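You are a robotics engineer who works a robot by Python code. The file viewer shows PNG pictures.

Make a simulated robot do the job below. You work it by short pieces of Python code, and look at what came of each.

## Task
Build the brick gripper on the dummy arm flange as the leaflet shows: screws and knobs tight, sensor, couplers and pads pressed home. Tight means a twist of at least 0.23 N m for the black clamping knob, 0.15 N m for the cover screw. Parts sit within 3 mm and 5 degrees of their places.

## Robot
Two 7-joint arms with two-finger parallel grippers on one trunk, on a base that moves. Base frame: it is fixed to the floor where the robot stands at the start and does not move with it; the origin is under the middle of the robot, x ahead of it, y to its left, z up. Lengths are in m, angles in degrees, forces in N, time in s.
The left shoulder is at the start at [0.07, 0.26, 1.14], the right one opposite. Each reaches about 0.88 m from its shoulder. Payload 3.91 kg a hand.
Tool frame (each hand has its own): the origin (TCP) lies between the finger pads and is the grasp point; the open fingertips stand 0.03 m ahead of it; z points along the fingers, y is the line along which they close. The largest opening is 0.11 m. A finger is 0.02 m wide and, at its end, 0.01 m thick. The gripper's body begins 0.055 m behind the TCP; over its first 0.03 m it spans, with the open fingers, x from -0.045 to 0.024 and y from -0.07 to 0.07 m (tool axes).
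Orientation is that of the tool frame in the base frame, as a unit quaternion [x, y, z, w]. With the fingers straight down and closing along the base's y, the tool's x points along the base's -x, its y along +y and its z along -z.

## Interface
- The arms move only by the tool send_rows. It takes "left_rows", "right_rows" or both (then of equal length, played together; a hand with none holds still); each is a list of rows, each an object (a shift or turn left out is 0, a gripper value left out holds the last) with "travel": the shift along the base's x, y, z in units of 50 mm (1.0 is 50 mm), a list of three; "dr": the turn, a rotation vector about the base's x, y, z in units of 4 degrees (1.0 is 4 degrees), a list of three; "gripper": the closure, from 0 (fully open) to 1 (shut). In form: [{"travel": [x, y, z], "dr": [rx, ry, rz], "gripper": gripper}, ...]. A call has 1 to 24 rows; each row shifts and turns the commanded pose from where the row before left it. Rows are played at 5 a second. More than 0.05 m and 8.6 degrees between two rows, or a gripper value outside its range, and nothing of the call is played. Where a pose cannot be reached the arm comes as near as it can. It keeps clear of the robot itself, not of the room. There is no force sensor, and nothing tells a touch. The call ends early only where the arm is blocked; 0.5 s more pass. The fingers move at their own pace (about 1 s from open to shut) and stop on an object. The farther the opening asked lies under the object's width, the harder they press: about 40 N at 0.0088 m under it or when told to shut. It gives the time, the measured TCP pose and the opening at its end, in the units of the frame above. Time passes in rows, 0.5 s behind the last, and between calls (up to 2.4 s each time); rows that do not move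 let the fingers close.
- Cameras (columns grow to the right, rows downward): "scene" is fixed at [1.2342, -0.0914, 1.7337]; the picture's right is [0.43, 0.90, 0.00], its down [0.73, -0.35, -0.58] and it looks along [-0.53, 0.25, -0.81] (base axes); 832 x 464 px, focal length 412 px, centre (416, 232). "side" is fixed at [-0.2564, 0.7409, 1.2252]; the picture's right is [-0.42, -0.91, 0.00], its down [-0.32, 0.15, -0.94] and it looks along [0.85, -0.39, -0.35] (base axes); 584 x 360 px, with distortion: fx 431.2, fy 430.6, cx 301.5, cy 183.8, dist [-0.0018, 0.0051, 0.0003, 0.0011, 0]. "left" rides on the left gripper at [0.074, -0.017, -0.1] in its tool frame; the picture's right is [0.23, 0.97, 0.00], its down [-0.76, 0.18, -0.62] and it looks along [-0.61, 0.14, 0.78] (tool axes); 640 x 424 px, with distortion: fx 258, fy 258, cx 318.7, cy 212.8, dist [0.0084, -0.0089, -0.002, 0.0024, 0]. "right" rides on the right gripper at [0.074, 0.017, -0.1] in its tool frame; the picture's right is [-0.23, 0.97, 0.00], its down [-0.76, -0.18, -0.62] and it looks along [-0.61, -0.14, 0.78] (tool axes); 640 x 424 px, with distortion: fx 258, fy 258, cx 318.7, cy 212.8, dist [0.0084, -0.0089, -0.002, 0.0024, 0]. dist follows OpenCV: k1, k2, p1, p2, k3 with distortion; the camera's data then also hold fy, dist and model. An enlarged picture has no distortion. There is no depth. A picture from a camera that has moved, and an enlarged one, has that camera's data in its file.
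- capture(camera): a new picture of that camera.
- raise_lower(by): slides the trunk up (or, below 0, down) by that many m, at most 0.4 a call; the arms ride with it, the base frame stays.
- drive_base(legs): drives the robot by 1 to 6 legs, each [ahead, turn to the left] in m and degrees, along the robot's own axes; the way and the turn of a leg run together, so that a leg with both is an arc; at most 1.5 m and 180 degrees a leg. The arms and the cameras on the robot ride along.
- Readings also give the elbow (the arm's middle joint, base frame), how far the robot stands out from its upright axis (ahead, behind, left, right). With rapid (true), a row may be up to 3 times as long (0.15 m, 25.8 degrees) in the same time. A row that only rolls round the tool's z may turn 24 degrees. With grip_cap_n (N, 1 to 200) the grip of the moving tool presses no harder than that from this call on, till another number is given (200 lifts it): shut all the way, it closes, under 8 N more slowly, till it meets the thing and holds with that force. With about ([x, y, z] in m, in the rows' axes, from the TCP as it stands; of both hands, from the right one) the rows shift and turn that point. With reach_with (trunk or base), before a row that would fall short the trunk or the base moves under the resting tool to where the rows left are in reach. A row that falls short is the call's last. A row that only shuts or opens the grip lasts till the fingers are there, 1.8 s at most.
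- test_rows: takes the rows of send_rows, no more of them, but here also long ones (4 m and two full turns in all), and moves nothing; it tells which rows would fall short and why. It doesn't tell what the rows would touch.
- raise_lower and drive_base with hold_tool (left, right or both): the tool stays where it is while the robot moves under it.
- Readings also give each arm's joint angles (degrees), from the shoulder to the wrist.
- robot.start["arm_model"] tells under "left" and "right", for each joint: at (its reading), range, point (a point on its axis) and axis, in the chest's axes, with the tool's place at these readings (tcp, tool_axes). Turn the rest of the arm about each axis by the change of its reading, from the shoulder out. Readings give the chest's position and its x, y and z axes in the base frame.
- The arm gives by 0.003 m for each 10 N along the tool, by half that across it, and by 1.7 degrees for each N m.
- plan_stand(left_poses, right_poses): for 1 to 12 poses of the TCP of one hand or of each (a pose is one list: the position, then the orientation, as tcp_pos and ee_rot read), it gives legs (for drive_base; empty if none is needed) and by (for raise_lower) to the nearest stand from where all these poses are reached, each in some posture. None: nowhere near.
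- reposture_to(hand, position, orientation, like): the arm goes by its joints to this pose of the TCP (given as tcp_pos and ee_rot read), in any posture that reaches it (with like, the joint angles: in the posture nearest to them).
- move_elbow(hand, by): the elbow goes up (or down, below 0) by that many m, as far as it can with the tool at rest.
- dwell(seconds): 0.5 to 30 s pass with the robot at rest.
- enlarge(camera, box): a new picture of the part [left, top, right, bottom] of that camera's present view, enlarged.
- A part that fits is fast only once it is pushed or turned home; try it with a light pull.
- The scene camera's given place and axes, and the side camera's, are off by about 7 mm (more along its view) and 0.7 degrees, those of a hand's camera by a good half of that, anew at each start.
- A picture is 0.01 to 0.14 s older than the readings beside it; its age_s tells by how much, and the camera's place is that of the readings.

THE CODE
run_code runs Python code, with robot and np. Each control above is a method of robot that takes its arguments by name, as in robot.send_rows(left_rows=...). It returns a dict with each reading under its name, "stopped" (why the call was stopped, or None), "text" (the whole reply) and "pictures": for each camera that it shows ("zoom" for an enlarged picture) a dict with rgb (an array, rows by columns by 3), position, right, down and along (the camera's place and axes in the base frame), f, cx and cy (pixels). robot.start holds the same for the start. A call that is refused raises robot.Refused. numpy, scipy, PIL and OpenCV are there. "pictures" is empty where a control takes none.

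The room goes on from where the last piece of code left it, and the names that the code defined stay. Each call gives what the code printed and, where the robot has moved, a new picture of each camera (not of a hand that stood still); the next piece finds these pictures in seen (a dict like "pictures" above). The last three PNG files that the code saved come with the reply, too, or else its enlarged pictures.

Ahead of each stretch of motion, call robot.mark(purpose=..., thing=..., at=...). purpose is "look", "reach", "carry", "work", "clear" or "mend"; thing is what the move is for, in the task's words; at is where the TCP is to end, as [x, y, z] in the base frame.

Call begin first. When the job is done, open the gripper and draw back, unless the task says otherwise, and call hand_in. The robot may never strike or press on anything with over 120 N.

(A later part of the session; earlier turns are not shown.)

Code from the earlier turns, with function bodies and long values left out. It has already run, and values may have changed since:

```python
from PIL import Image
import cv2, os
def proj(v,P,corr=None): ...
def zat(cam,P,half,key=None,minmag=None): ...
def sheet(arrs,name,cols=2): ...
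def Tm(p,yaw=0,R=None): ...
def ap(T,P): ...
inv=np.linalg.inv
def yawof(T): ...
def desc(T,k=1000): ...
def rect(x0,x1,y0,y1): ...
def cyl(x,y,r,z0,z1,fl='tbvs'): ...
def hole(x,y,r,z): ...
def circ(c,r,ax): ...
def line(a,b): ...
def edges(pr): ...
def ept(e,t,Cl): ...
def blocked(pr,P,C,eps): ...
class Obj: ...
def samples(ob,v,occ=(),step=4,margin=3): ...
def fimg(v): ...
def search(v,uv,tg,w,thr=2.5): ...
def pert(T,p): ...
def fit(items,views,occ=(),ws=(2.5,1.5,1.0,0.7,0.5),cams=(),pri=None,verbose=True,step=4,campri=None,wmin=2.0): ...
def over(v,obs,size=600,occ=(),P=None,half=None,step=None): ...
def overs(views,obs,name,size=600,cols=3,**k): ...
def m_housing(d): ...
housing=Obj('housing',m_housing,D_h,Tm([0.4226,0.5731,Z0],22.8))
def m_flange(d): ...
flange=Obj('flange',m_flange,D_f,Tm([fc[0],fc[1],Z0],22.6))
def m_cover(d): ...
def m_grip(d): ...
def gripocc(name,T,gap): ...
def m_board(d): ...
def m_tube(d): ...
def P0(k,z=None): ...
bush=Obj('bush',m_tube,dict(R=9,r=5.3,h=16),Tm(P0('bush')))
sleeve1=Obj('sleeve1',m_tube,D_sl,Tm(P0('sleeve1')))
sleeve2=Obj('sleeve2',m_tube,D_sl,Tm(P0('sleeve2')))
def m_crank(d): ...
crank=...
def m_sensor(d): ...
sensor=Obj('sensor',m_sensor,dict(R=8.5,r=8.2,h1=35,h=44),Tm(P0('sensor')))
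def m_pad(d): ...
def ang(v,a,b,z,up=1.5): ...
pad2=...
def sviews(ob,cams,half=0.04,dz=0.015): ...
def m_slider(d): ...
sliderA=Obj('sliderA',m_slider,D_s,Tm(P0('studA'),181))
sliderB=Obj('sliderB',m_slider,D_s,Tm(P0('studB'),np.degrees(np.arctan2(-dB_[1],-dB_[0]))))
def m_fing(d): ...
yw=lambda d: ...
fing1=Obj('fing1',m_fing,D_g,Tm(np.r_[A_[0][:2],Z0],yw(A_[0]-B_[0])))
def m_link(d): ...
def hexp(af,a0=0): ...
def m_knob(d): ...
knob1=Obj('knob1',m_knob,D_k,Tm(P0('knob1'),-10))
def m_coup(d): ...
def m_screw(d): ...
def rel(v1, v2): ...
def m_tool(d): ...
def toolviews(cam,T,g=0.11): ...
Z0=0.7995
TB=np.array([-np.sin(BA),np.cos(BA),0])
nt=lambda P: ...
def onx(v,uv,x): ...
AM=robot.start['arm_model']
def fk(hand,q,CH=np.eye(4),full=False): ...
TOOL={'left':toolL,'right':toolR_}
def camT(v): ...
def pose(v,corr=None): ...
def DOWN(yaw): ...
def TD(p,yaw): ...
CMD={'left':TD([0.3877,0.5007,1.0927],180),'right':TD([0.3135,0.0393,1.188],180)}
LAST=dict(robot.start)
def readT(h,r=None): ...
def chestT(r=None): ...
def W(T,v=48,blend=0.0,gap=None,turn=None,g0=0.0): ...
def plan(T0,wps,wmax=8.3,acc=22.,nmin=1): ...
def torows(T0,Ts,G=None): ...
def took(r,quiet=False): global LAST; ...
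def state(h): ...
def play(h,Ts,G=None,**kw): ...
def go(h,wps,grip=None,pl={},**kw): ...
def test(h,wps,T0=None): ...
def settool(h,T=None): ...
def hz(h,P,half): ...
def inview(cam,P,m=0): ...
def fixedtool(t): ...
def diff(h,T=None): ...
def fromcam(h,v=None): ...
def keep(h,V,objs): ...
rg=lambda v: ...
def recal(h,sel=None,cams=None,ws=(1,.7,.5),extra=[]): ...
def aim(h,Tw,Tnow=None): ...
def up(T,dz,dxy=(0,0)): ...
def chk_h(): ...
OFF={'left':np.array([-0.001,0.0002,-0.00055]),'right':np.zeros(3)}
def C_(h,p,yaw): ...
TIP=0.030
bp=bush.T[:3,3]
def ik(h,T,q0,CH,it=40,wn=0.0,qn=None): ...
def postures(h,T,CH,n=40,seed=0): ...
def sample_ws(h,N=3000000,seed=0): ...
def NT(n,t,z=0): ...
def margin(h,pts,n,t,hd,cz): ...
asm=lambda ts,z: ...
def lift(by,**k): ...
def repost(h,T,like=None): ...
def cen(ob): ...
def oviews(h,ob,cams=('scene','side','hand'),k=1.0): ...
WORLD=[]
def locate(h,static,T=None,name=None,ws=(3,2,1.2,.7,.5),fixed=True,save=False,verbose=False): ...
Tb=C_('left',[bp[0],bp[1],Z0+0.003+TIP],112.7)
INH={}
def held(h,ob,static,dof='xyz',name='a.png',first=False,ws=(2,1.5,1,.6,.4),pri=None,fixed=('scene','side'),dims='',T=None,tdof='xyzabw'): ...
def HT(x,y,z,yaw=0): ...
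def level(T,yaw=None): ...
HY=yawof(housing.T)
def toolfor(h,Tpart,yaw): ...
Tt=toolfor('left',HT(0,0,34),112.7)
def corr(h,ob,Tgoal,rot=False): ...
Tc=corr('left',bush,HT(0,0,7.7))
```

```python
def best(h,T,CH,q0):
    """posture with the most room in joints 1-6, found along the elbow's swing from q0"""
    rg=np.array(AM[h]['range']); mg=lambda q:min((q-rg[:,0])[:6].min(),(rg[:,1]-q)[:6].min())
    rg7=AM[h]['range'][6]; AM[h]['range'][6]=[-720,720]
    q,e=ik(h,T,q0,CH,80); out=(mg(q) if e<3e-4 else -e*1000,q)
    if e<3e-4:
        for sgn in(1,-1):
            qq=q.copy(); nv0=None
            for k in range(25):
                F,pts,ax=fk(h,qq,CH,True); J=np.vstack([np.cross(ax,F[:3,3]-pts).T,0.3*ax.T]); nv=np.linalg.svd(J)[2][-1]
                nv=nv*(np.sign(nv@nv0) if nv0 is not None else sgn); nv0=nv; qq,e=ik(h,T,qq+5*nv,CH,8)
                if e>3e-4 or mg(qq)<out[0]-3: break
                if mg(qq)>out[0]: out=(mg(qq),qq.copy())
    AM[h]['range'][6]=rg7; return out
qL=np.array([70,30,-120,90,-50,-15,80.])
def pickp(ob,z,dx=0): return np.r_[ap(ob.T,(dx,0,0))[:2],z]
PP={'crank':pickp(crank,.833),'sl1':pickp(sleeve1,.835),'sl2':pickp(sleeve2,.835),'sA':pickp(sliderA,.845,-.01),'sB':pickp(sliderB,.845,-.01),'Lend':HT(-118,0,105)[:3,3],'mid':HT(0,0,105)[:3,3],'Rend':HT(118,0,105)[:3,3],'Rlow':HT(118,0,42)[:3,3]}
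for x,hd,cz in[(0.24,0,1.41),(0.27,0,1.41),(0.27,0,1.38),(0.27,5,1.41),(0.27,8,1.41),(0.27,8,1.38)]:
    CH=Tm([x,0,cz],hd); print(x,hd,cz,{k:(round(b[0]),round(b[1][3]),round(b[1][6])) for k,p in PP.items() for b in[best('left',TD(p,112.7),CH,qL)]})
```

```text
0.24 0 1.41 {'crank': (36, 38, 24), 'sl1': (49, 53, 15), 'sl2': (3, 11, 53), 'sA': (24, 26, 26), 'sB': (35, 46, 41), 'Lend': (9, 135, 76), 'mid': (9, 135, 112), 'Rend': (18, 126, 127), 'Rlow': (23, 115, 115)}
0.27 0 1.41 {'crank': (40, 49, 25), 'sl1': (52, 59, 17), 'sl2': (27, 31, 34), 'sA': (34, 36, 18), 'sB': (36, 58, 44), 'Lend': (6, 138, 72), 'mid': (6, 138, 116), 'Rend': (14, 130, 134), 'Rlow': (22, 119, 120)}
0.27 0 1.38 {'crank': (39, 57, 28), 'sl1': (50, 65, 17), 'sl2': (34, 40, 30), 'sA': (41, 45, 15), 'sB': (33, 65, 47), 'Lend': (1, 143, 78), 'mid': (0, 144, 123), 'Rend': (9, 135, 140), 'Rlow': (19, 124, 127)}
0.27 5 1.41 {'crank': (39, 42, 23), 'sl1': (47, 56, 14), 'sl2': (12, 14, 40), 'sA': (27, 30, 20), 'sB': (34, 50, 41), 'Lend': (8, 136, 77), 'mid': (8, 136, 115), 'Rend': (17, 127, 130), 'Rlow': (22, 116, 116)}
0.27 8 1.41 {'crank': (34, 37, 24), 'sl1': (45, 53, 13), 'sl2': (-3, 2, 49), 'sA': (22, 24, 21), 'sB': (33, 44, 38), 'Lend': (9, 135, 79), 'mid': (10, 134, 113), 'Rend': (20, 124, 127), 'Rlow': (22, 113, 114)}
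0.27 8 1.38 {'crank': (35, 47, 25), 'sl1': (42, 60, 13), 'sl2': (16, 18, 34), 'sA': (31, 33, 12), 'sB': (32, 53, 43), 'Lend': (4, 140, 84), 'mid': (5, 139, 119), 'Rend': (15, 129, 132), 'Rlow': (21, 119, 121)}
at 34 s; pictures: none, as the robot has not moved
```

```python
cp=crank.T[:3,3]; cy=yawof(crank.T)+90
robot.mark(purpose='clear',thing='bush',at=[0.503,0.274,0.96])
play('left',[CMD['left']],[0.024])
robot.mark(purpose='reach',thing='crank disc',at=[float(cp[0]),float(cp[1]),0.832])
go('left',[W(up(CMD['left'],0.085),blend=0.04,v=35),W(TD([cp[0]-0.26,cp[1],0.96],cy),gap=0.072,g0=0.2)])
def baseT(r=None):
    x,y,a=(r or LAST)['robot x, y, heading']; return Tm([x,y,0],a)
def drive(legs,**k):
    r0=dict(LAST); r=robot.drive_base(legs=legs,**k); took(r); print('base',r['robot x, y, heading'],'chest',r['chest position'],r['chest axes'][0])
    cT=lambda r_:Tm(np.r_[r_['chest position'][:2],0],np.degrees(np.arctan2(r_['chest axes'][0][1],r_['chest axes'][0][0])))
    D=cT(r)@inv(cT(r0))
    for h in CMD:
        if k.get('hold_tool') not in(h,'both'): CMD[h]=D@CMD[h]
        state(h)
drive([[0.26,0]])
bush.T=HT(0,0,8); WORLD[:]=[housing,flange,bush]
t,V=locate('left',[crank,sliderA,sensor,sleeve1],name='a.png',verbose=True,ws=(5,3,2,1,.6),T=readT('left'))
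```

```text
left t=34.6 read-cmd mm [-0.2 -1.7 -0.2] deg [-0.1   0.06 -0.02] gap 24.0 q [73.8, 29.5, -118.0, 81.9, -52.4, -9.2, 75.6] elbow [0.3946, 0.4232, 1.2999] chest z 1.4116
12 rows
left t=37.4 read-cmd mm [-2.3  0.1 -0.8] deg [-0.08 -0.08  0.06] gap 71.6 q [81.9, 64.3, -122.7, 72.8, -50.4, 7.6, 6.5] elbow [0.2516, 0.5906, 1.3675] chest z 1.4104
base [0.2573, -0.0018, 0.2] chest [0.2607, 0.0015, 1.4113] [1.0, 0.0033, -0.0019]
left t=39.8 read-cmd mm [-0.7  0.1 -1.3] deg [-0.08  0.08  0.03] gap 71.6 q [82.0, 64.3, -122.7, 72.9, -50.5, 7.5, 6.6] elbow [0.5113, 0.59, 1.3698] chest z 1.4113
right t=39.8 read-cmd mm [ 1.   0.1 -0.5] deg [-0.    0.11 -0.19] gap 109.9 q [141.6, -1.8, -83.8, 104.3, -76.3, 50.3, -154.4] elbow [0.5619, -0.2164, 1.7105] chest z 1.4113
gl p=[698.2  613.55 959.52] yaw=84.51 tilt(zx,zy)=(0.32,-0.05) sd xyzabw [0.13 0.08 0.14 0.03 0.05 0.02] | scene:73/73 0.17mm side:66/66 0.23mm
crank p=[702.28 610.85 799.5 ] yaw=-5.81 tilt(zx,zy)=(0.00,0.00) sd  [] | left:418/418 0.12mm
sliderA p=[630.31 712.96 799.5 ] yaw=179.34 tilt(zx,zy)=(0.00,0.00) sd  [] | 
sensor p=[546.04 505.73 799.5 ] yaw=0.00 tilt(zx,zy)=(0.00,0.00) sd  [] | left:150/156 0.14mm
sleeve1 p=[530.54 711.36 799.5 ] yaw=0.00 tilt(zx,zy)=(0.00,0.00) sd  [] | 
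tool p=[698.2  613.55 959.52] yaw=84.51 tilt(zx,zy)=(0.32,-0.05) vis-cmd [-2.27  0.34 -0.48] [-0.05 -0.32  0.13]
at 40 s; pictures: scene, right, left, side, a.png
```

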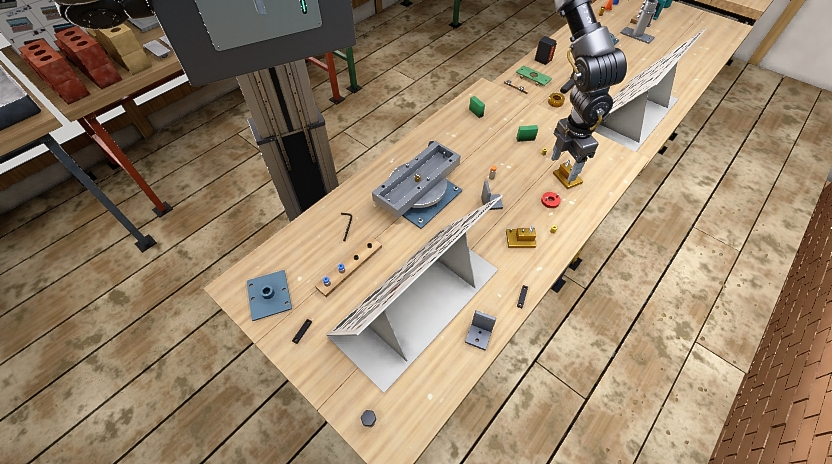

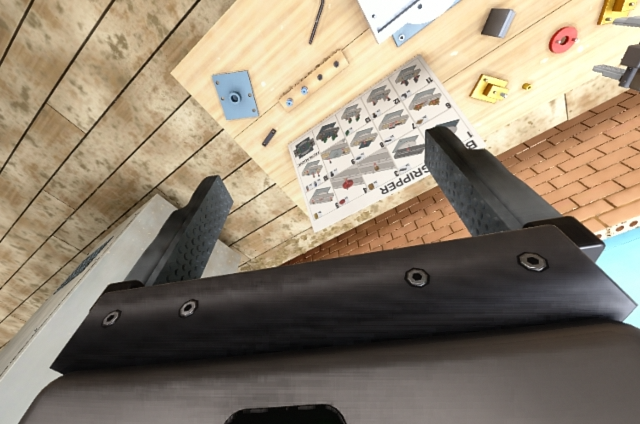

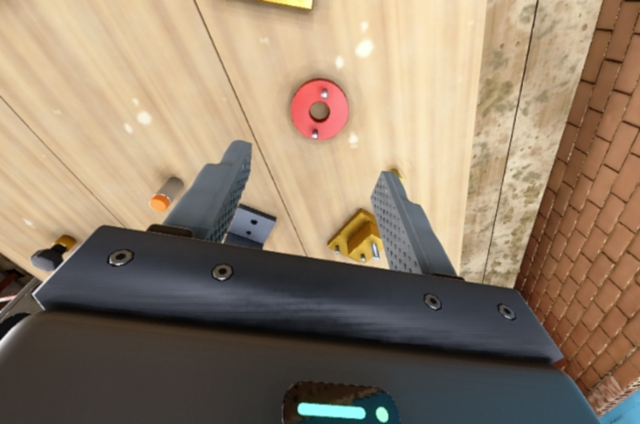

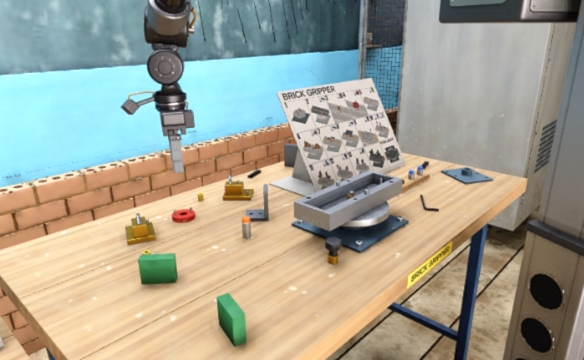

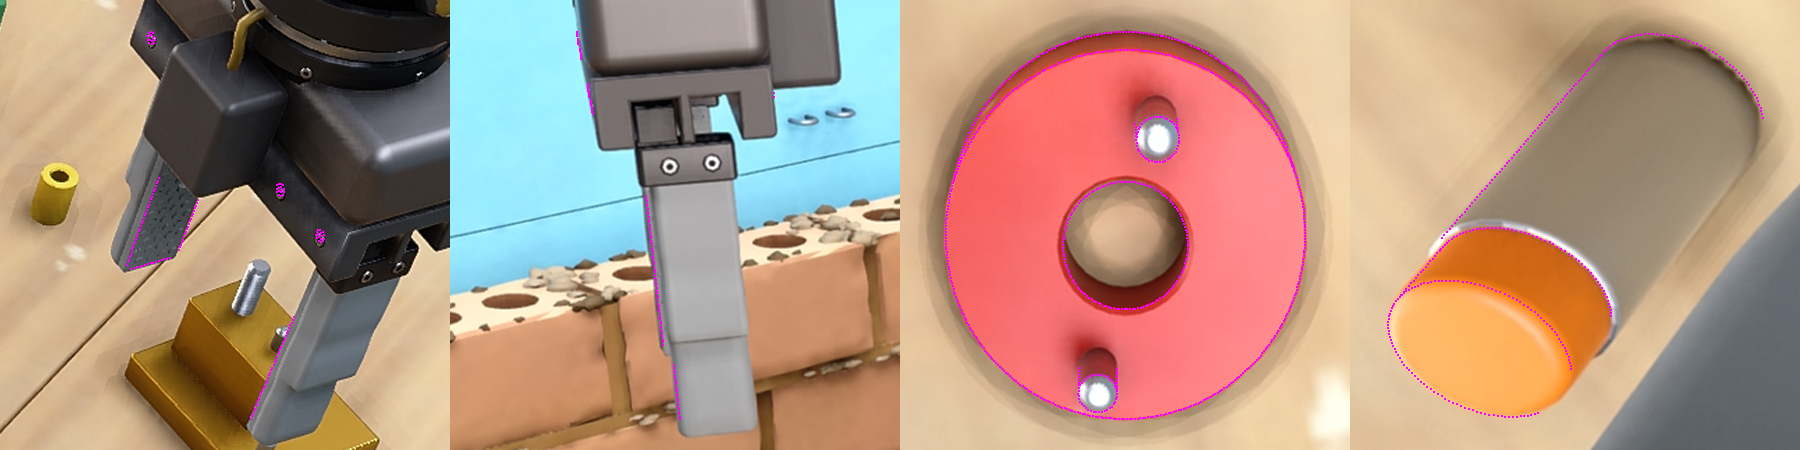

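```python
OFF['left']=np.array([-0.0022,0.00035,-0.0006])
Tg=C_('left',[cp[0],cp[1],Z0+0.003+TIP],cy-0.13)
go('left',[W(up(Tg,0.05),blend=0.02),W(Tg,v=25)],grip=0.0,grip_cap_n=20)
V=held('left',crank,[sliderB,fing1,sensor],'xyw',first=True,name=None)
tr_=settool('right')
# rectify the leaflet from the right hand camera
Bo=NT(0.70,0.005,Z0); Bx=-TB; By=(NT(0.86,0.005,1.063)-Bo); By/=np.linalg.norm(By)
def rectify(x0,x1,y0,y1,ppm=7):
    v=hz('right',Bo+Bx*(x0+x1)/2+By*(y0+y1)/2,max(x1-x0,y1-y0)*0.55); xs=np.arange(x0,x1,0.001/ppm); ys=np.arange(y1,y0,-0.001/ppm)
    P=Bo+xs[None,:,None]*Bx+ys[:,None,None]*By; uv=(proj(v,P)-0.5).astype(np.float32); return cv2.remap(v['rgb'],uv[...,0],uv[...,1],cv2.INTER_CUBIC)
sheet([rectify(0.0,0.095,0.09,0.19),rectify(0.085,0.18,0.09,0.19),rectify(0.245,0.34,0.18,0.28),rectify(0.325,0.42,0.0,0.10)],'a.png',2)
```

```text
7 rows
left t=42.6 read-cmd mm [-3.  -1.1 -0.9] deg [-0.08  0.09 -0.06] gap 53.4 q [60.9, 50.3, -120.7, 48.4, -35.7, 16.2, 5.7] elbow [0.5491, 0.5355, 1.2683] chest z 1.4111
tool p=[700.08 611.01 832.73] yaw=84.07 tilt(zx,zy)=(-0.16,0.50) vis-cmd [-4.41  0.5  -0.37] [0.5  0.16 0.01]
gl p=[700.66 610.33 832.84] yaw=83.95 tilt(zx,zy)=(-0.05,0.21) sd xyzabw [0.11 0.08 0.15 0.1  0.16 0.15] | scene:53/53 0.10mm side:57/59 0.34mm
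crank p=[700.8  610.72 799.5 ] yaw=-5.98 tilt(zx,zy)=(0.00,0.00) sd xyw [0.11 0.07 0.26] | scene:121/121 0.17mm side:122/123 0.16mm left:338/340 0.09mm
sliderB p=[786.71 471.42 799.5 ] yaw=64.10 tilt(zx,zy)=(0.00,0.00) sd  [] | 
fing1 p=[637.73 465.08 799.5 ] yaw=69.74 tilt(zx,zy)=(0.00,0.00) sd  [] | 
sensor p=[546.04 505.73 799.5 ] yaw=0.00 tilt(zx,zy)=(0.00,0.00) sd  [] | 
 vis-cmd [-3.82 -0.17 -0.26] [ 0.21  0.05 -0.11]
 in hand p=[ 0.29  0.13 33.34] yaw=89.93 tilt(zx,zy)=(0.20,-0.07)
 in housing p=[-233.97  313.33  -49.73] yaw=61.22 tilt(zx,zy)=(0.02,-0.08)
at 43 s; pictures: scene, left, side, a.png
```

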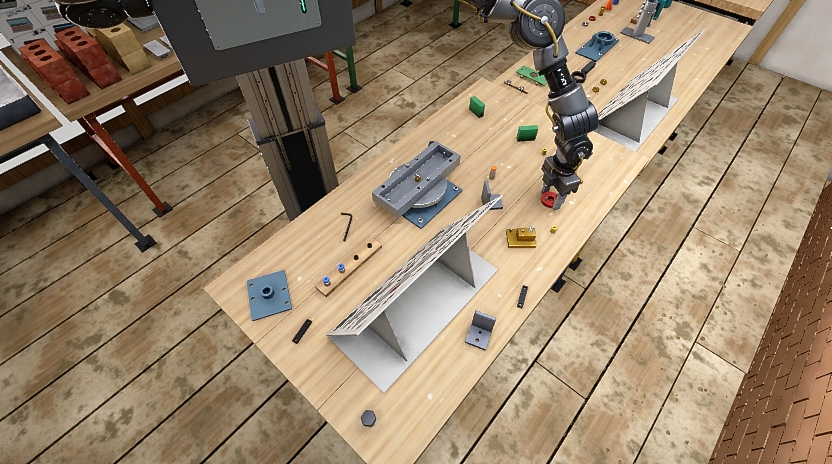

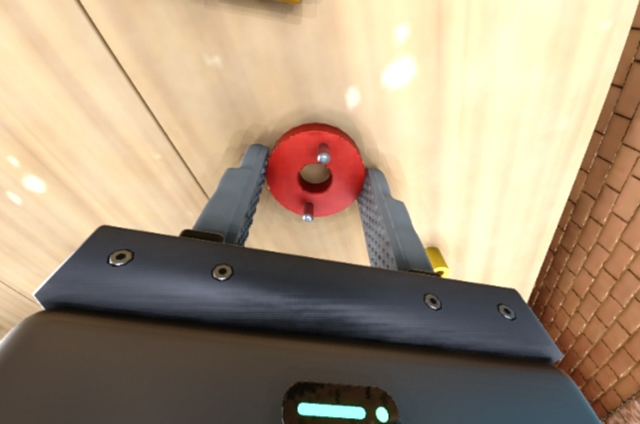

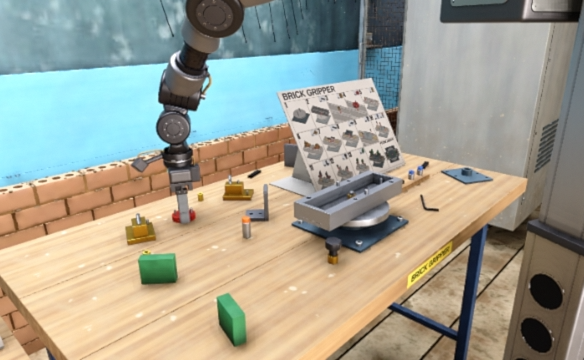

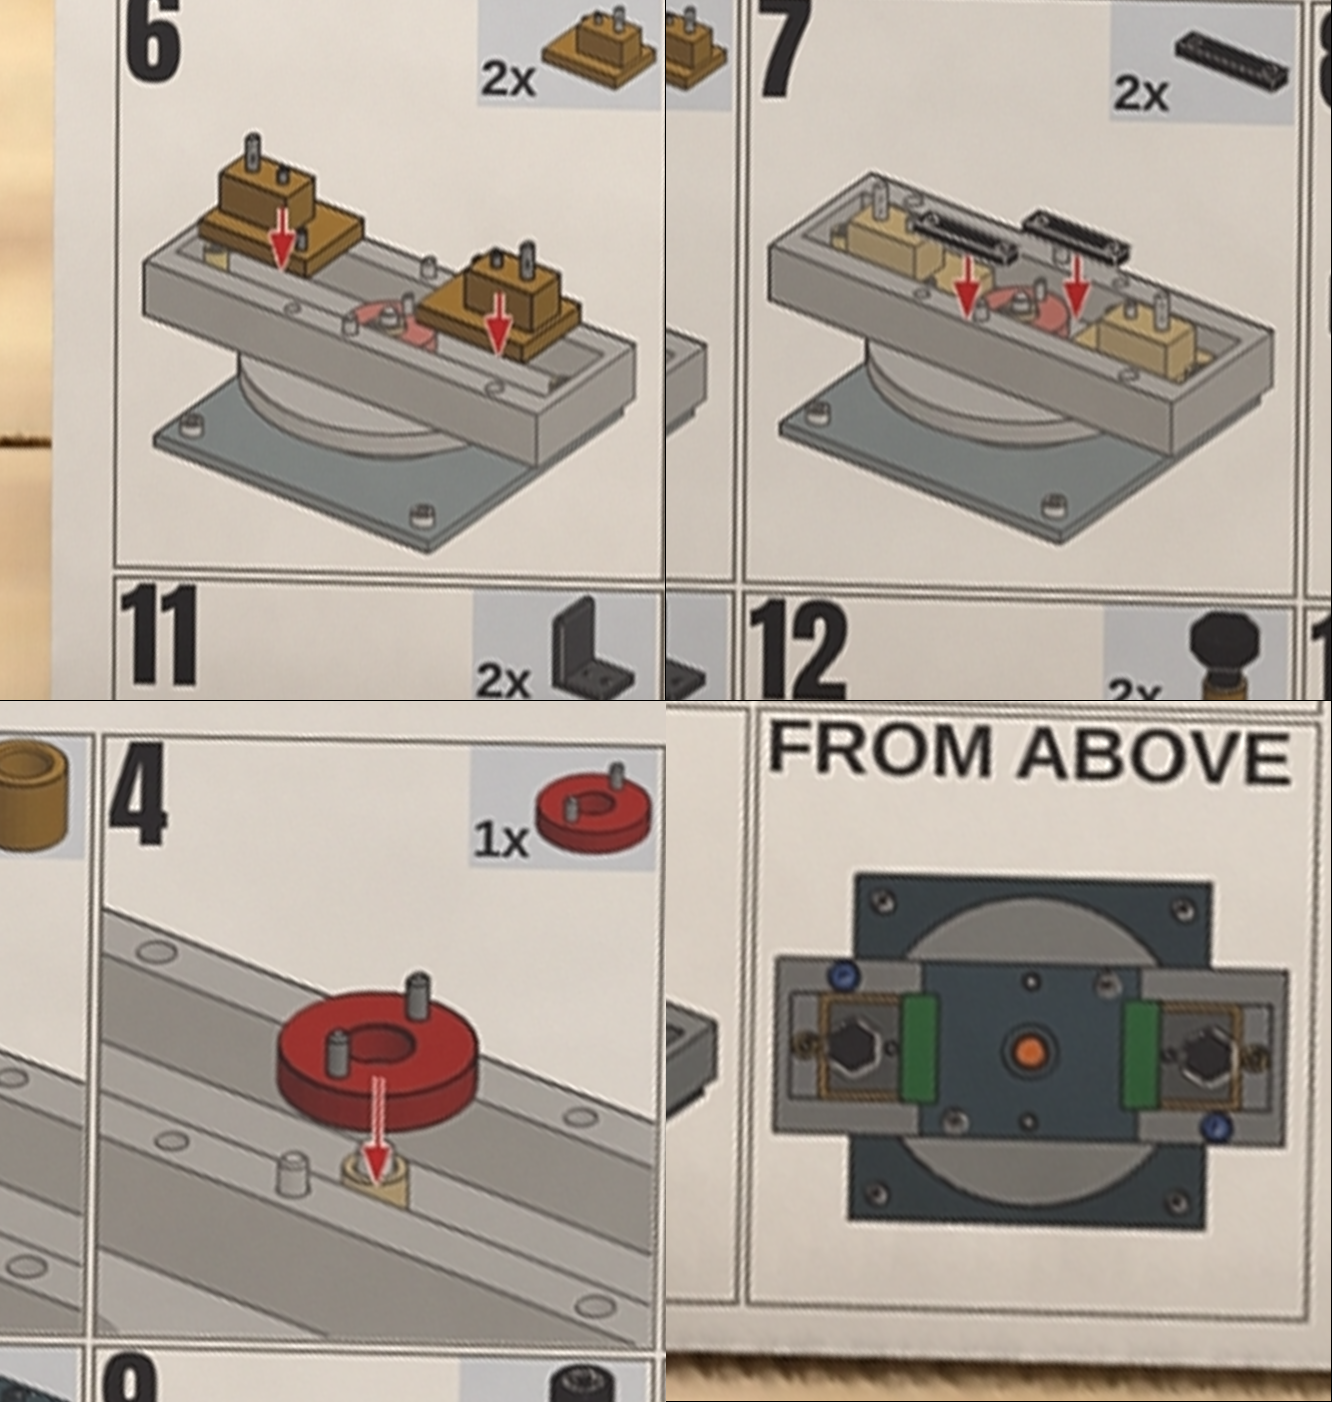

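```python
def tyaw(h,pyaw):
    """tool yaw that gives the held part this yaw"""
    return pyaw-yawof(TD([0,0,0],0)@INH[h])
OFF['left']=np.array([-0.0015,0.0004,-0.0002])
ty=tyaw('left',HY); print(ty)
Tt=toolfor('left',HT(0,0,39),ty)
robot.mark(purpose='carry',thing='crank disc',at=[float(x) for x in up(Tt,-0.031)[:3,3]])
wp=[W(up(CMD['left'],0.12),blend=0.05),W(up(Tt,0.03),blend=0.025),W(Tt,v=12)]
test('left',wp); go('left',wp)
V=held('left',crank,[housing],'xyzw')
```

```text
22.7384260102925
15 rows
every row is in reach
15 rows
left t=46.0 read-cmd mm [-1.5 -1.3 -1. ] deg [0.07 0.25 0.22] gap 53.4 q [66.3, 39.3, -125.4, 131.2, -59.8, -45.9, 17.9] elbow [0.6018, 0.4832, 1.2691] chest z 1.4104
tool p=[500.58 272.47 921.22] yaw=22.94 tilt(zx,zy)=(-0.37,-0.05) vis-cmd [-3.35 -0.81 -1.08] [-0.04  0.37  0.2 ]
gl p=[500.51 272.53 921.23] yaw=22.95 tilt(zx,zy)=(-0.32,-0.05) sd xyzabw [0.04 0.05 0.03 0.02 0.03 0.01] | scene:71/71 0.20mm side:98/99 0.11mm
crank p=[500.76 272.7  888.25] yaw=-66.82 tilt(zx,zy)=(0.53,0.19) sd xyzw [0.05 0.06 0.06 0.24] | scene:119/120 0.19mm side:117/117 0.18mm left:339/341 0.12mm
housing p=[502.7  273.64 849.75] yaw=-67.20 tilt(zx,zy)=(0.07,0.05) sd  [] | left:672/678 0.13mm left:622/622 0.11mm left:726/728 0.09mm
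 vis-cmd [-3.42 -0.75 -1.07] [-0.05  0.32  0.21]
 in hand p=[ 0.48 -0.02 32.98] yaw=89.76 tilt(zx,zy)=(0.24,-0.04)
 in housing p=[ 0.12 -2.21 38.49] yaw=0.38 tilt(zx,zy)=(0.05,0.48)
at 46 s; pictures: scene, left, side, a.png
```

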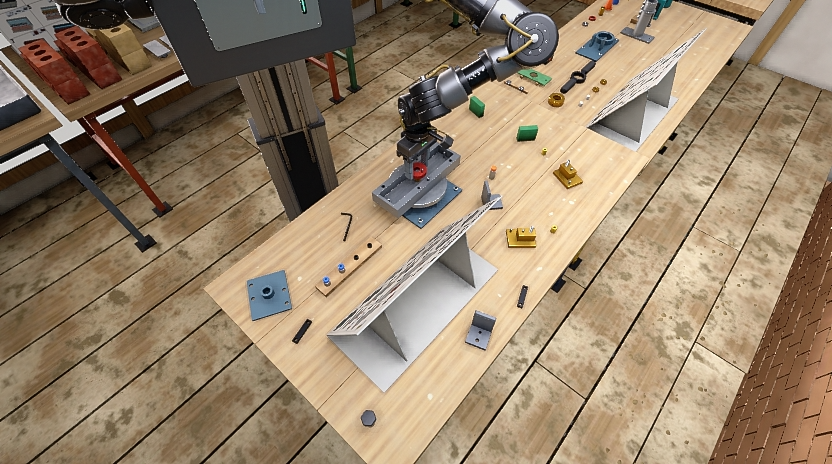

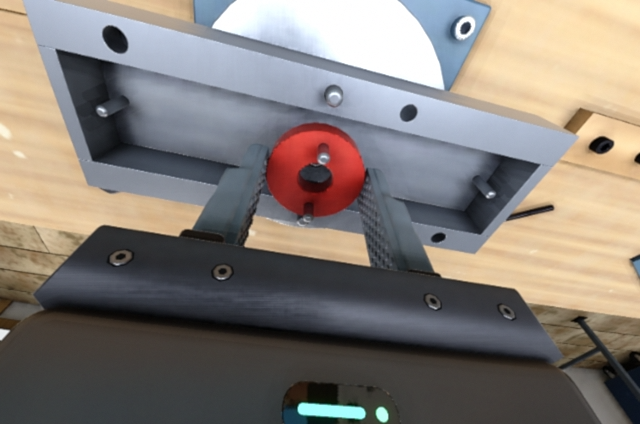

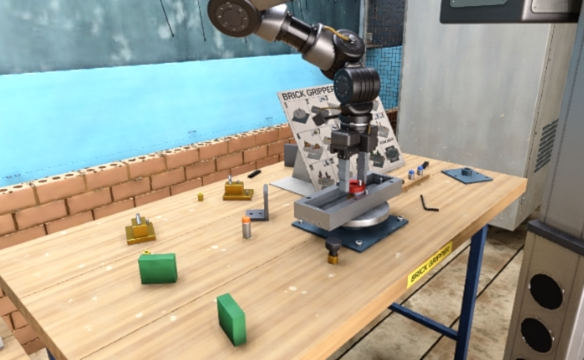

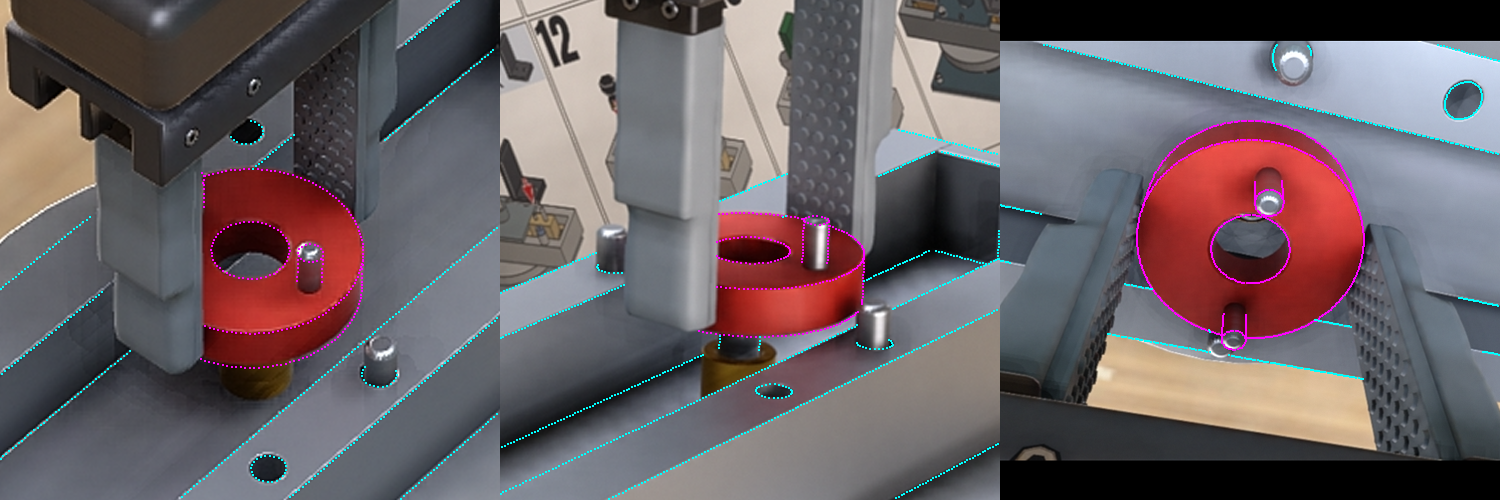

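```python
def setoff(h): OFF[h]=TOOL[h].T[:3,3]-CMD[h][:3,3]
setoff('left')
Tc=corr('left',crank,HT(0,0,21),rot=True)
go('left',[W(up(Tc,0.015),v=5,blend=0.002),W(Tc,v=6)],pl=dict(acc=8))
V=held('left',crank,[housing],'xyzw',fixed=('scene',)); z=(inv(housing.T)@crank.T)[2,3]*1000
if z<22:
    setoff('left'); Tc=corr('left',crank,HT(0,0,7.6)); go('left',[W(Tc,v=6)],pl=dict(acc=8))
    V=held('left',crank,[housing],'xyzw',fixed=('scene',))
```

```text
4 rows
left t=47.0 read-cmd mm [-1.1 -1.4  0.5] deg [-0.41  0.06  0.13] gap 53.4 q [63.7, 40.5, -124.4, 127.9, -56.3, -46.5, 11.5] elbow [0.5925, 0.4864, 1.2615] chest z 1.4104
tool p=[503.31 273.46 904.65] yaw=22.46 tilt(zx,zy)=(0.09,-0.21) vis-cmd [-2.33 -0.71 -0.15] [-0.34  0.37  0.1 ]
gl p=[503.33 273.43 904.68] yaw=22.46 tilt(zx,zy)=(0.10,-0.20) sd xyzabw [0.03 0.05 0.03 0.02 0.03 0.01] | scene:70/70 0.19mm side:96/98 0.08mm
crank p=[503.81 273.49 871.61] yaw=-67.44 tilt(zx,zy)=(0.12,0.34) sd xyzw [0.08 0.07 0.14 0.27] | scene:97/101 0.44mm left:305/311 0.10mm
housing p=[502.7  273.64 849.75] yaw=-67.20 tilt(zx,zy)=(0.07,0.05) sd  [] | left:814/817 0.11mm left:702/709 0.11mm left:760/770 0.12mm
 vis-cmd [-2.31 -0.73 -0.12] [-0.33  0.36  0.1 ]
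 in hand p=[ 0.46  0.   33.07] yaw=89.89 tilt(zx,zy)=(0.26,-0.05)
 in housing p=[ 0.57  0.93 21.86] yaw=-0.24 tilt(zx,zy)=(-0.25,0.16)
4 rows
left t=48.1 read-cmd mm [-1.7 -1.3  0.6] deg [-0.29  0.08  0.13] gap 53.4 q [61.6, 40.8, -124.0, 125.4, -53.9, -46.9, 7.8] elbow [0.5869, 0.4902, 1.2501] chest z 1.4104
tool p=[501.93 273.98 890.72] yaw=22.44 tilt(zx,zy)=(0.14,-0.15) vis-cmd [-2.62 -0.34  0.18] [-0.29  0.32  0.08]
gl p=[501.93 274.   890.73] yaw=22.44 tilt(zx,zy)=(0.15,-0.15) sd xyzabw [0.03 0.05 0.03 0.02 0.03 0.01] | scene:69/69 0.15mm side:78/88 0.06mm
crank p=[502.53 274.11 857.66] yaw=-67.31 tilt(zx,zy)=(0.08,0.30) sd xyzw [0.09 0.06 0.13 0.27] | scene:65/67 0.13mm left:239/245 0.08mm
housing p=[502.7  273.64 849.75] yaw=-67.20 tilt(zx,zy)=(0.07,0.05) sd  [] | left:761/768 0.09mm left:624/626 0.11mm left:736/740 0.11mm
 vis-cmd [-2.62 -0.32  0.2 ] [-0.29  0.31  0.08]
 in hand p=[ 0.56  0.01 33.07] yaw=89.76 tilt(zx,zy)=(0.27,-0.05)
 in housing p=[-0.5   0.01  7.91] yaw=-0.12 tilt(zx,zy)=(-0.23,0.11)
at 48 s; pictures: scene, left, side, a.png
```

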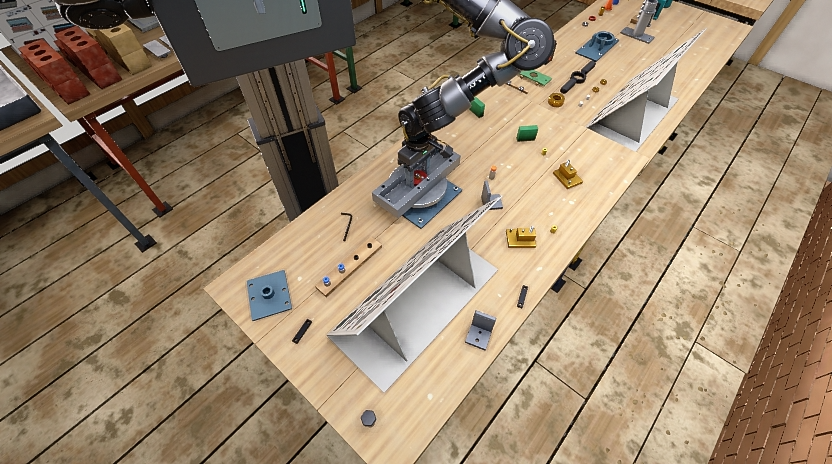

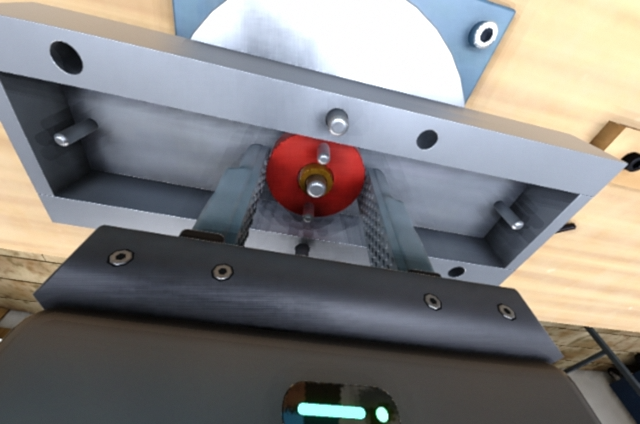

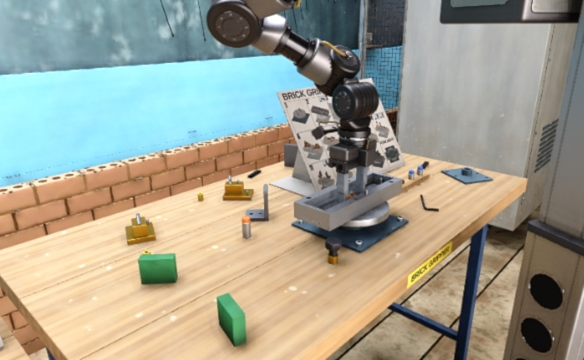

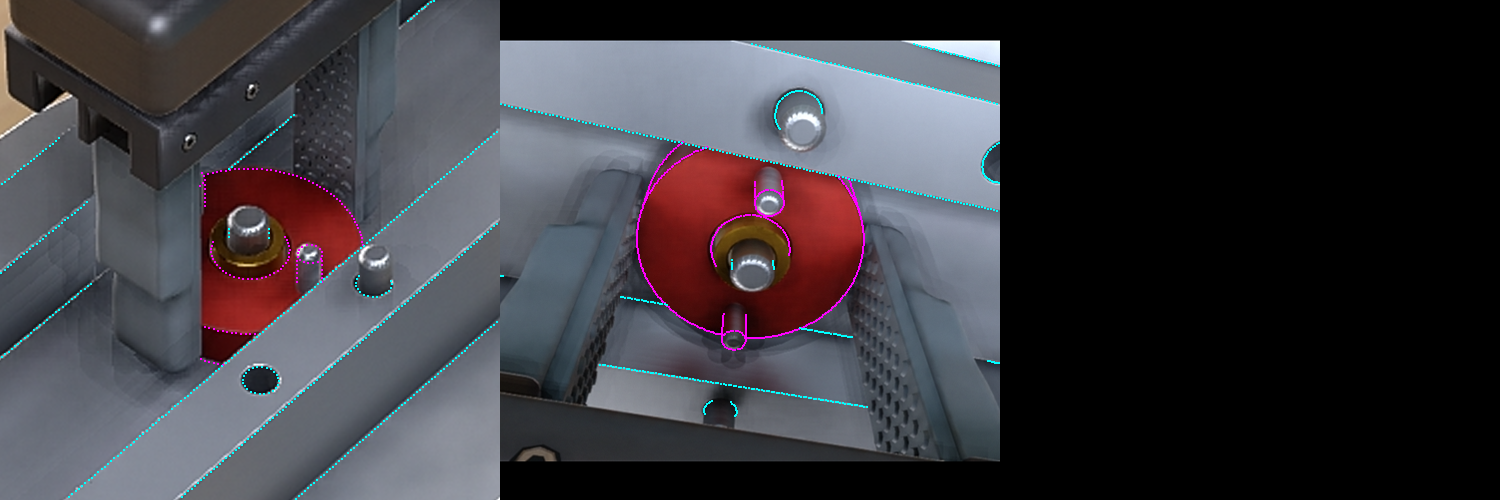

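```python
def release(h,gap,thing,**k):
    p=CMD[h][:3,3]; robot.mark(purpose='clear',thing=thing,at=[float(p[0]),float(p[1]),float(p[2])+0.06]); play(h,[CMD[h]],[gap],**k)
def travel(h,Tg,zt,gap=None,v=25,turn=None,via=None,zs=None,zd=None,g0=0.0):
    """up, across at height zt, down to Tg"""
    a=CMD[h]; z1=max(zs or zt,a[2,3]+0.002); z2=max(zd or zt,Tg[2,3]+0.002); wp=[W(up(a,z1-a[2,3]),blend=min(0.045,0.5*(z1-a[2,3])),v=40)]
    for T in via or []: wp.append(W(T,blend=0.08,gap=gap,g0=g0))
    wp+=[W(up(Tg,z2-Tg[2,3]),blend=min(0.045,0.45*(z2-Tg[2,3])),gap=gap,turn=turn,g0=g0),W(Tg,v=v)]; return wp
def pick(h,p,yaw,gap,thing,zt=0.965,cap=20,dx=0,close=True,**k):
    Tg=C_(h,np.array(p)-DOWN(yaw)[:,0]*dx,yaw); robot.mark(purpose='reach',thing=thing,at=[float(x) for x in Tg[:3,3]])
    wp=travel(h,Tg,zt,gap,**k); Ts,G=plan(CMD[h],wp); kk=int(np.ceil(len(Ts)/24)); tx=robot.test_rows(**{h+'_rows':torows(CMD[h],Ts[::-1][::kk][::-1])})['text']
    if 'every row' not in tx: raise RuntimeError(tx)
    go(h,wp,grip=0.0 if close else None,grip_cap_n=cap)
def carry(h,Tpart,yaw,thing,zt=0.975,dz=0.03,pl={},v=12,**k):
    Tt=toolfor(h,Tpart,yaw); robot.mark(purpose='carry',thing=thing,at=[float(x) for x in up(Tt,-dz)[:3,3]])
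    wp=travel(h,Tt,zt,v=v,**k); Ts,G=plan(CMD[h],wp); kk=int(np.ceil(len(Ts)/24)); tx=robot.test_rows(**{h+'_rows':torows(CMD[h],Ts[::-1][::kk][::-1])})['text']
    if 'every row' not in tx: raise RuntimeError(tx)
    go(h,wp,pl=pl)
WORLD[:]=[housing,flange,bush,crank]
release('left',0.062,'crank disc')
OFF['left']=np.array([-0.003,-0.0002,-0.0003])
pick('left',pickp(sleeve1,Z0+0.006+TIP),112.8,0.036,'yellow sleeve',dx=0.0045,g0=0.25)
V=held('left',sleeve1,[pad2,sliderA,sensor,housing],'xy',first=True)
```

```text
left t=48.9 read-cmd mm [-0.7 -1.4 -0.5] deg [-0.11  0.35  0.13] gap 61.4 q [61.4, 40.8, -123.9, 125.1, -53.7, -46.8, 7.5] elbow [0.5869, 0.4902, 1.2501] chest z 1.4103
21 rows
left t=54.8 read-cmd mm [-2.8 -2.5 -1. ] deg [ 0.    0.   -0.05] gap 12.6 q [51.6, 69.5, -122.7, 60.2, -21.0, 15.4, 28.4] elbow [0.435, 0.6065, 1.3] chest z 1.4122
tool p=[531.45 706.39 835.15] yaw=112.73 tilt(zx,zy)=(0.19,0.27) vis-cmd [-3.83 -1.03 -0.65] [ 0.27 -0.19 -0.07]
gl p=[531.38 706.31 835.12] yaw=112.74 tilt(zx,zy)=(0.21,0.40) sd xyzabw [0.05 0.04 0.05 0.07 0.04 0.03] | scene:67/67 0.19mm side:76/76 0.29mm
sleeve1 p=[529.94 710.27 799.5 ] yaw=0.00 tilt(zx,zy)=(0.00,0.00) sd xy [0.07 0.06] | scene:28/28 0.18mm side:16/17 0.16mm left:221/230 0.07mm
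pad2 p=[447.79 699.36 799.5 ] yaw=-20.29 tilt(zx,zy)=(0.00,0.00) sd  [] | left:357/359 0.10mm
sliderA p=[630.31 712.96 799.5 ] yaw=179.34 tilt(zx,zy)=(0.00,0.00) sd  [] | left:356/373 0.18mm
sensor p=[546.04 505.73 799.5 ] yaw=0.00 tilt(zx,zy)=(0.00,0.00) sd  [] | 
housing p=[502.7  273.64 849.75] yaw=-67.20 tilt(zx,zy)=(0.07,0.05) sd  [] | 
 vis-cmd [-3.9  -1.11 -0.68] [ 0.4  -0.21 -0.06]
 in hand p=[ 4.03 -0.02 35.64] yaw=112.74 tilt(zx,zy)=(0.29,0.35)
 in housing p=[-391.95  194.41  -49.86] yaw=67.20 tilt(zx,zy)=(0.02,-0.08)
at 55 s; pictures: scene, left, side, a.png
```

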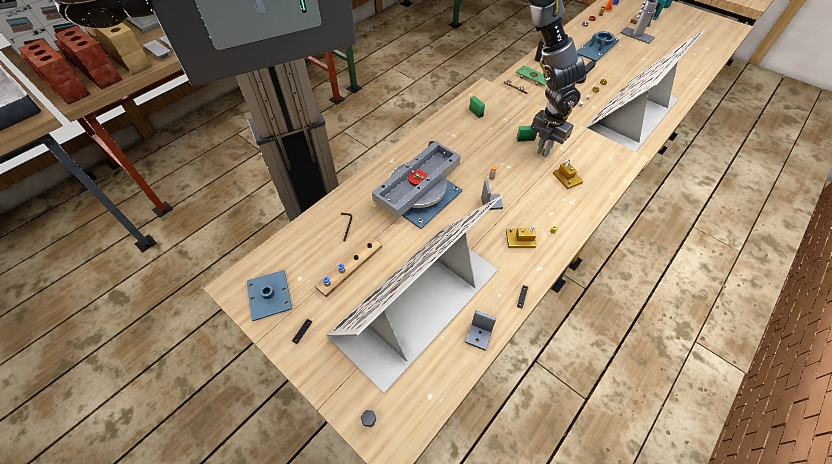

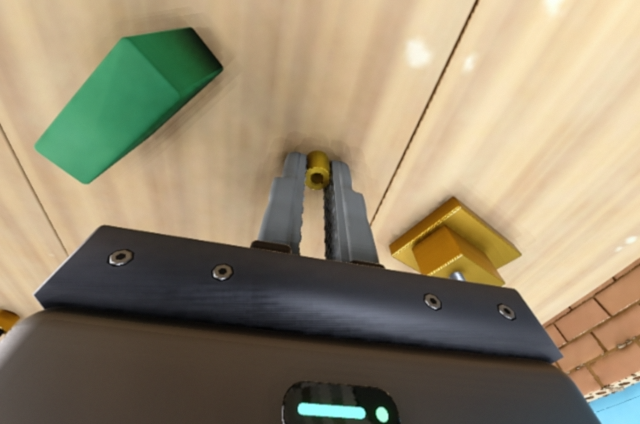

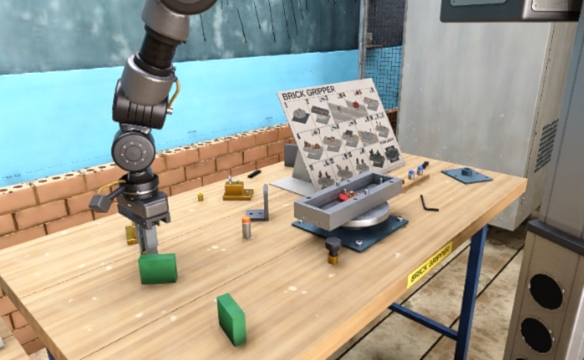

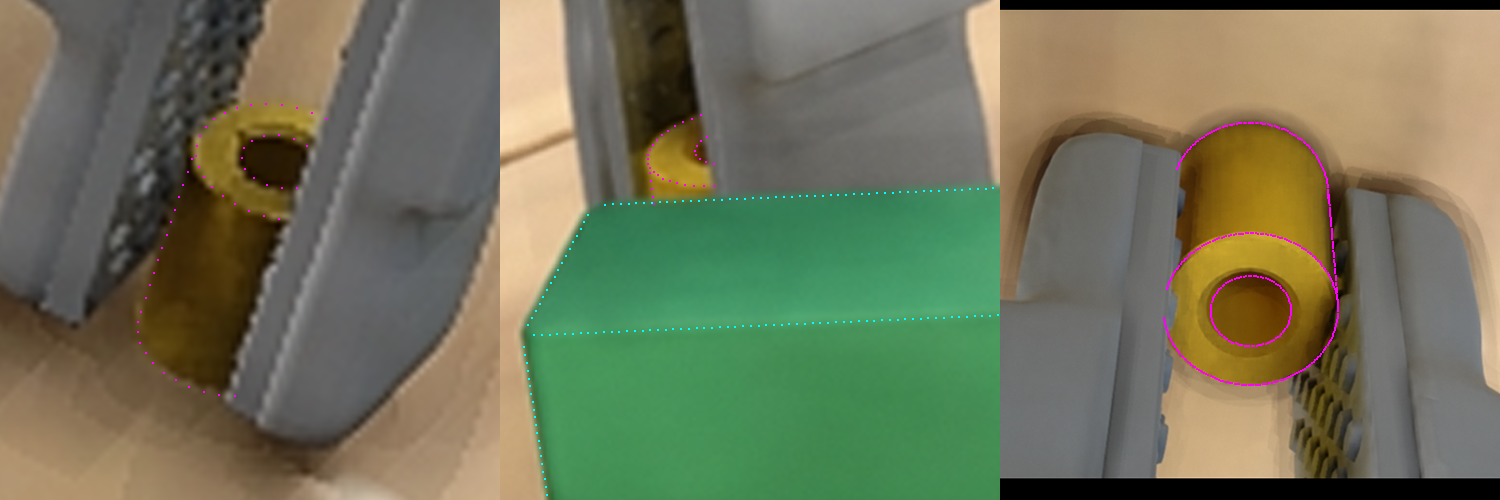

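```python
OFF['left']=np.array([-0.0027,-0.0005,-0.0003])
carry('left',HT(-120,0,39),112.8,'yellow sleeve',zt=0.96)
V=held('left',sleeve1,[housing],'xyz')
print(robot.capture(camera='left')['time_s'])
```

```text
15 rows
left t=58.2 read-cmd mm [-1.3 -2.5 -1.1] deg [ 0.    0.   -0.05] gap 12.6 q [60.5, 67.1, -123.9, 131.4, -42.1, -45.5, 69.6] elbow [0.4665, 0.6017, 1.3098] chest z 1.4104
tool p=[457.62 380.01 923.33] yaw=112.81 tilt(zx,zy)=(-0.24,-0.07) vis-cmd [-2.9  -1.08 -1.33] [-0.07  0.24  0.01]
gl p=[457.72 380.03 923.34] yaw=112.80 tilt(zx,zy)=(-0.36,-0.09) sd xyzabw [0.08 0.05 0.09 0.05 0.08 0.04] | scene:73/73 0.24mm side:95/95 0.15mm
sleeve1 p=[455.97 383.64 887.58] yaw=0.07 tilt(zx,zy)=(0.46,0.47) sd xyz [0.09 0.08 0.15] | scene:20/20 0.18mm side:43/44 0.12mm left:211/230 0.05mm
housing p=[502.7  273.64 849.75] yaw=-67.20 tilt(zx,zy)=(0.07,0.05) sd  [] | left:391/392 0.12mm left:50/50 0.07mm
 vis-cmd [-2.8  -1.06 -1.32] [-0.09  0.36 -0.  ]
 in hand p=[ 3.97  0.01 35.77] yaw=112.73 tilt(zx,zy)=(0.32,0.24)
 in housing p=[-119.5    -0.5    37.86] yaw=67.26 tilt(zx,zy)=(-0.24,0.52)
Traceback (most recent call last):
  File "code44", line 5, in <module>
    print(robot.capture(camera='left')['time_s'])
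          ~~~~~~~~~~~~~~~~~~~~~~~~~~~~^^^^^^^^^^
KeyError: 'time_s'
at 58 s; pictures: scene, left, side, a.png
```

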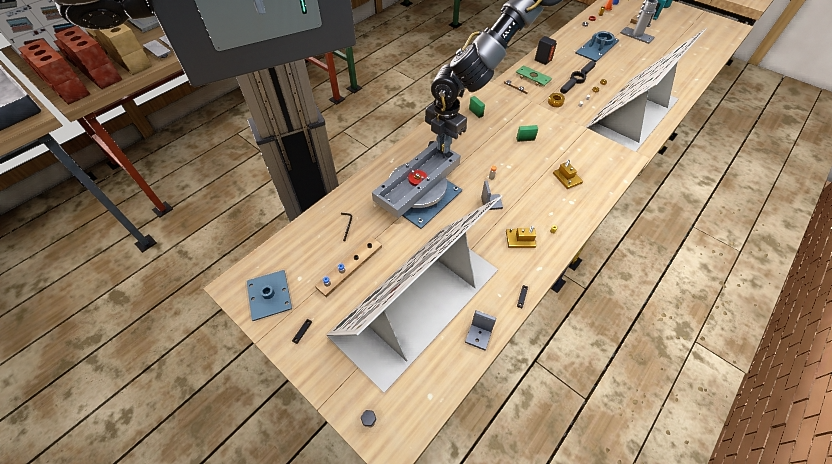

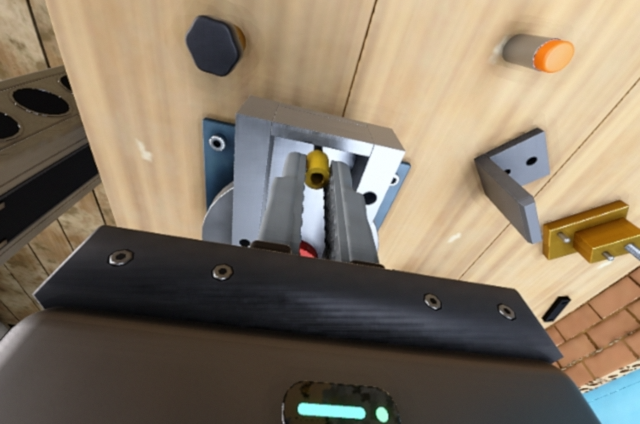

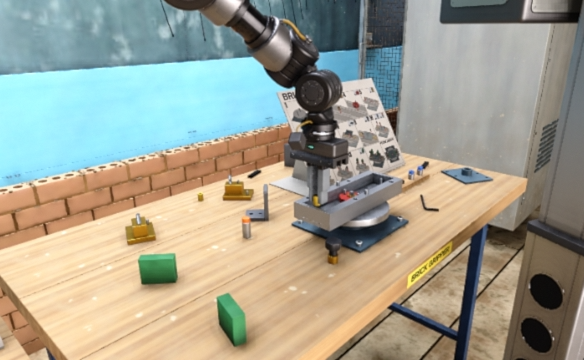

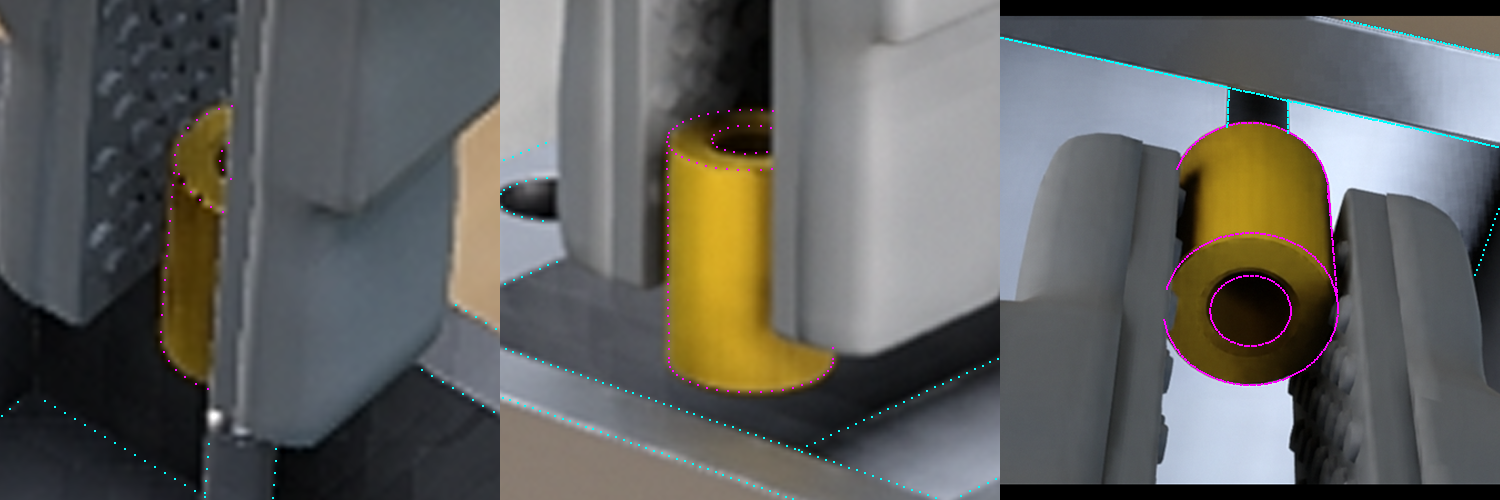

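```python
r=robot.capture(camera='left'); print(r['time_s'])
V=held('left',sleeve1,[housing],'xyz')
```

```text
Traceback (most recent call last):
  File "code45", line 2, in <module>
    r=robot.capture(camera='left'); print(r['time_s'])
                                          ~^^^^^^^^^^
KeyError: 'time_s'
at 58 s; pictures: none, as the robot has not moved
```

```python
V=held('left',sleeve1,[housing],'xyz',name=None); Image.new('RGB',(8,8)).save('a.png')
```

```text
tool p=[457.62 380.01 923.34] yaw=112.81 tilt(zx,zy)=(-0.24,-0.07) vis-cmd [-2.9  -1.08 -1.33] [-0.07  0.24  0.01]
gl p=[457.71 380.03 923.36] yaw=112.80 tilt(zx,zy)=(-0.35,-0.09) sd xyzabw [0.08 0.05 0.09 0.05 0.08 0.04] | scene:73/73 0.24mm side:95/95 0.14mm
sleeve1 p=[455.94 383.67 887.64] yaw=0.08 tilt(zx,zy)=(0.34,0.46) sd xyz [0.09 0.09 0.16] | scene:20/20 0.16mm side:43/44 0.14mm left:218/228 0.05mm
housing p=[502.7  273.64 849.75] yaw=-67.20 tilt(zx,zy)=(0.07,0.05) sd  [] | left:391/392 0.12mm left:50/50 0.06mm
 vis-cmd [-2.81 -1.05 -1.31] [-0.09  0.35  0.  ]
 in hand p=[ 4.01  0.   35.72] yaw=112.72 tilt(zx,zy)=(0.34,0.13)
 in housing p=[-119.55   -0.52   37.92] yaw=67.28 tilt(zx,zy)=(-0.27,0.41)
at 58 s; pictures: a.png
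```

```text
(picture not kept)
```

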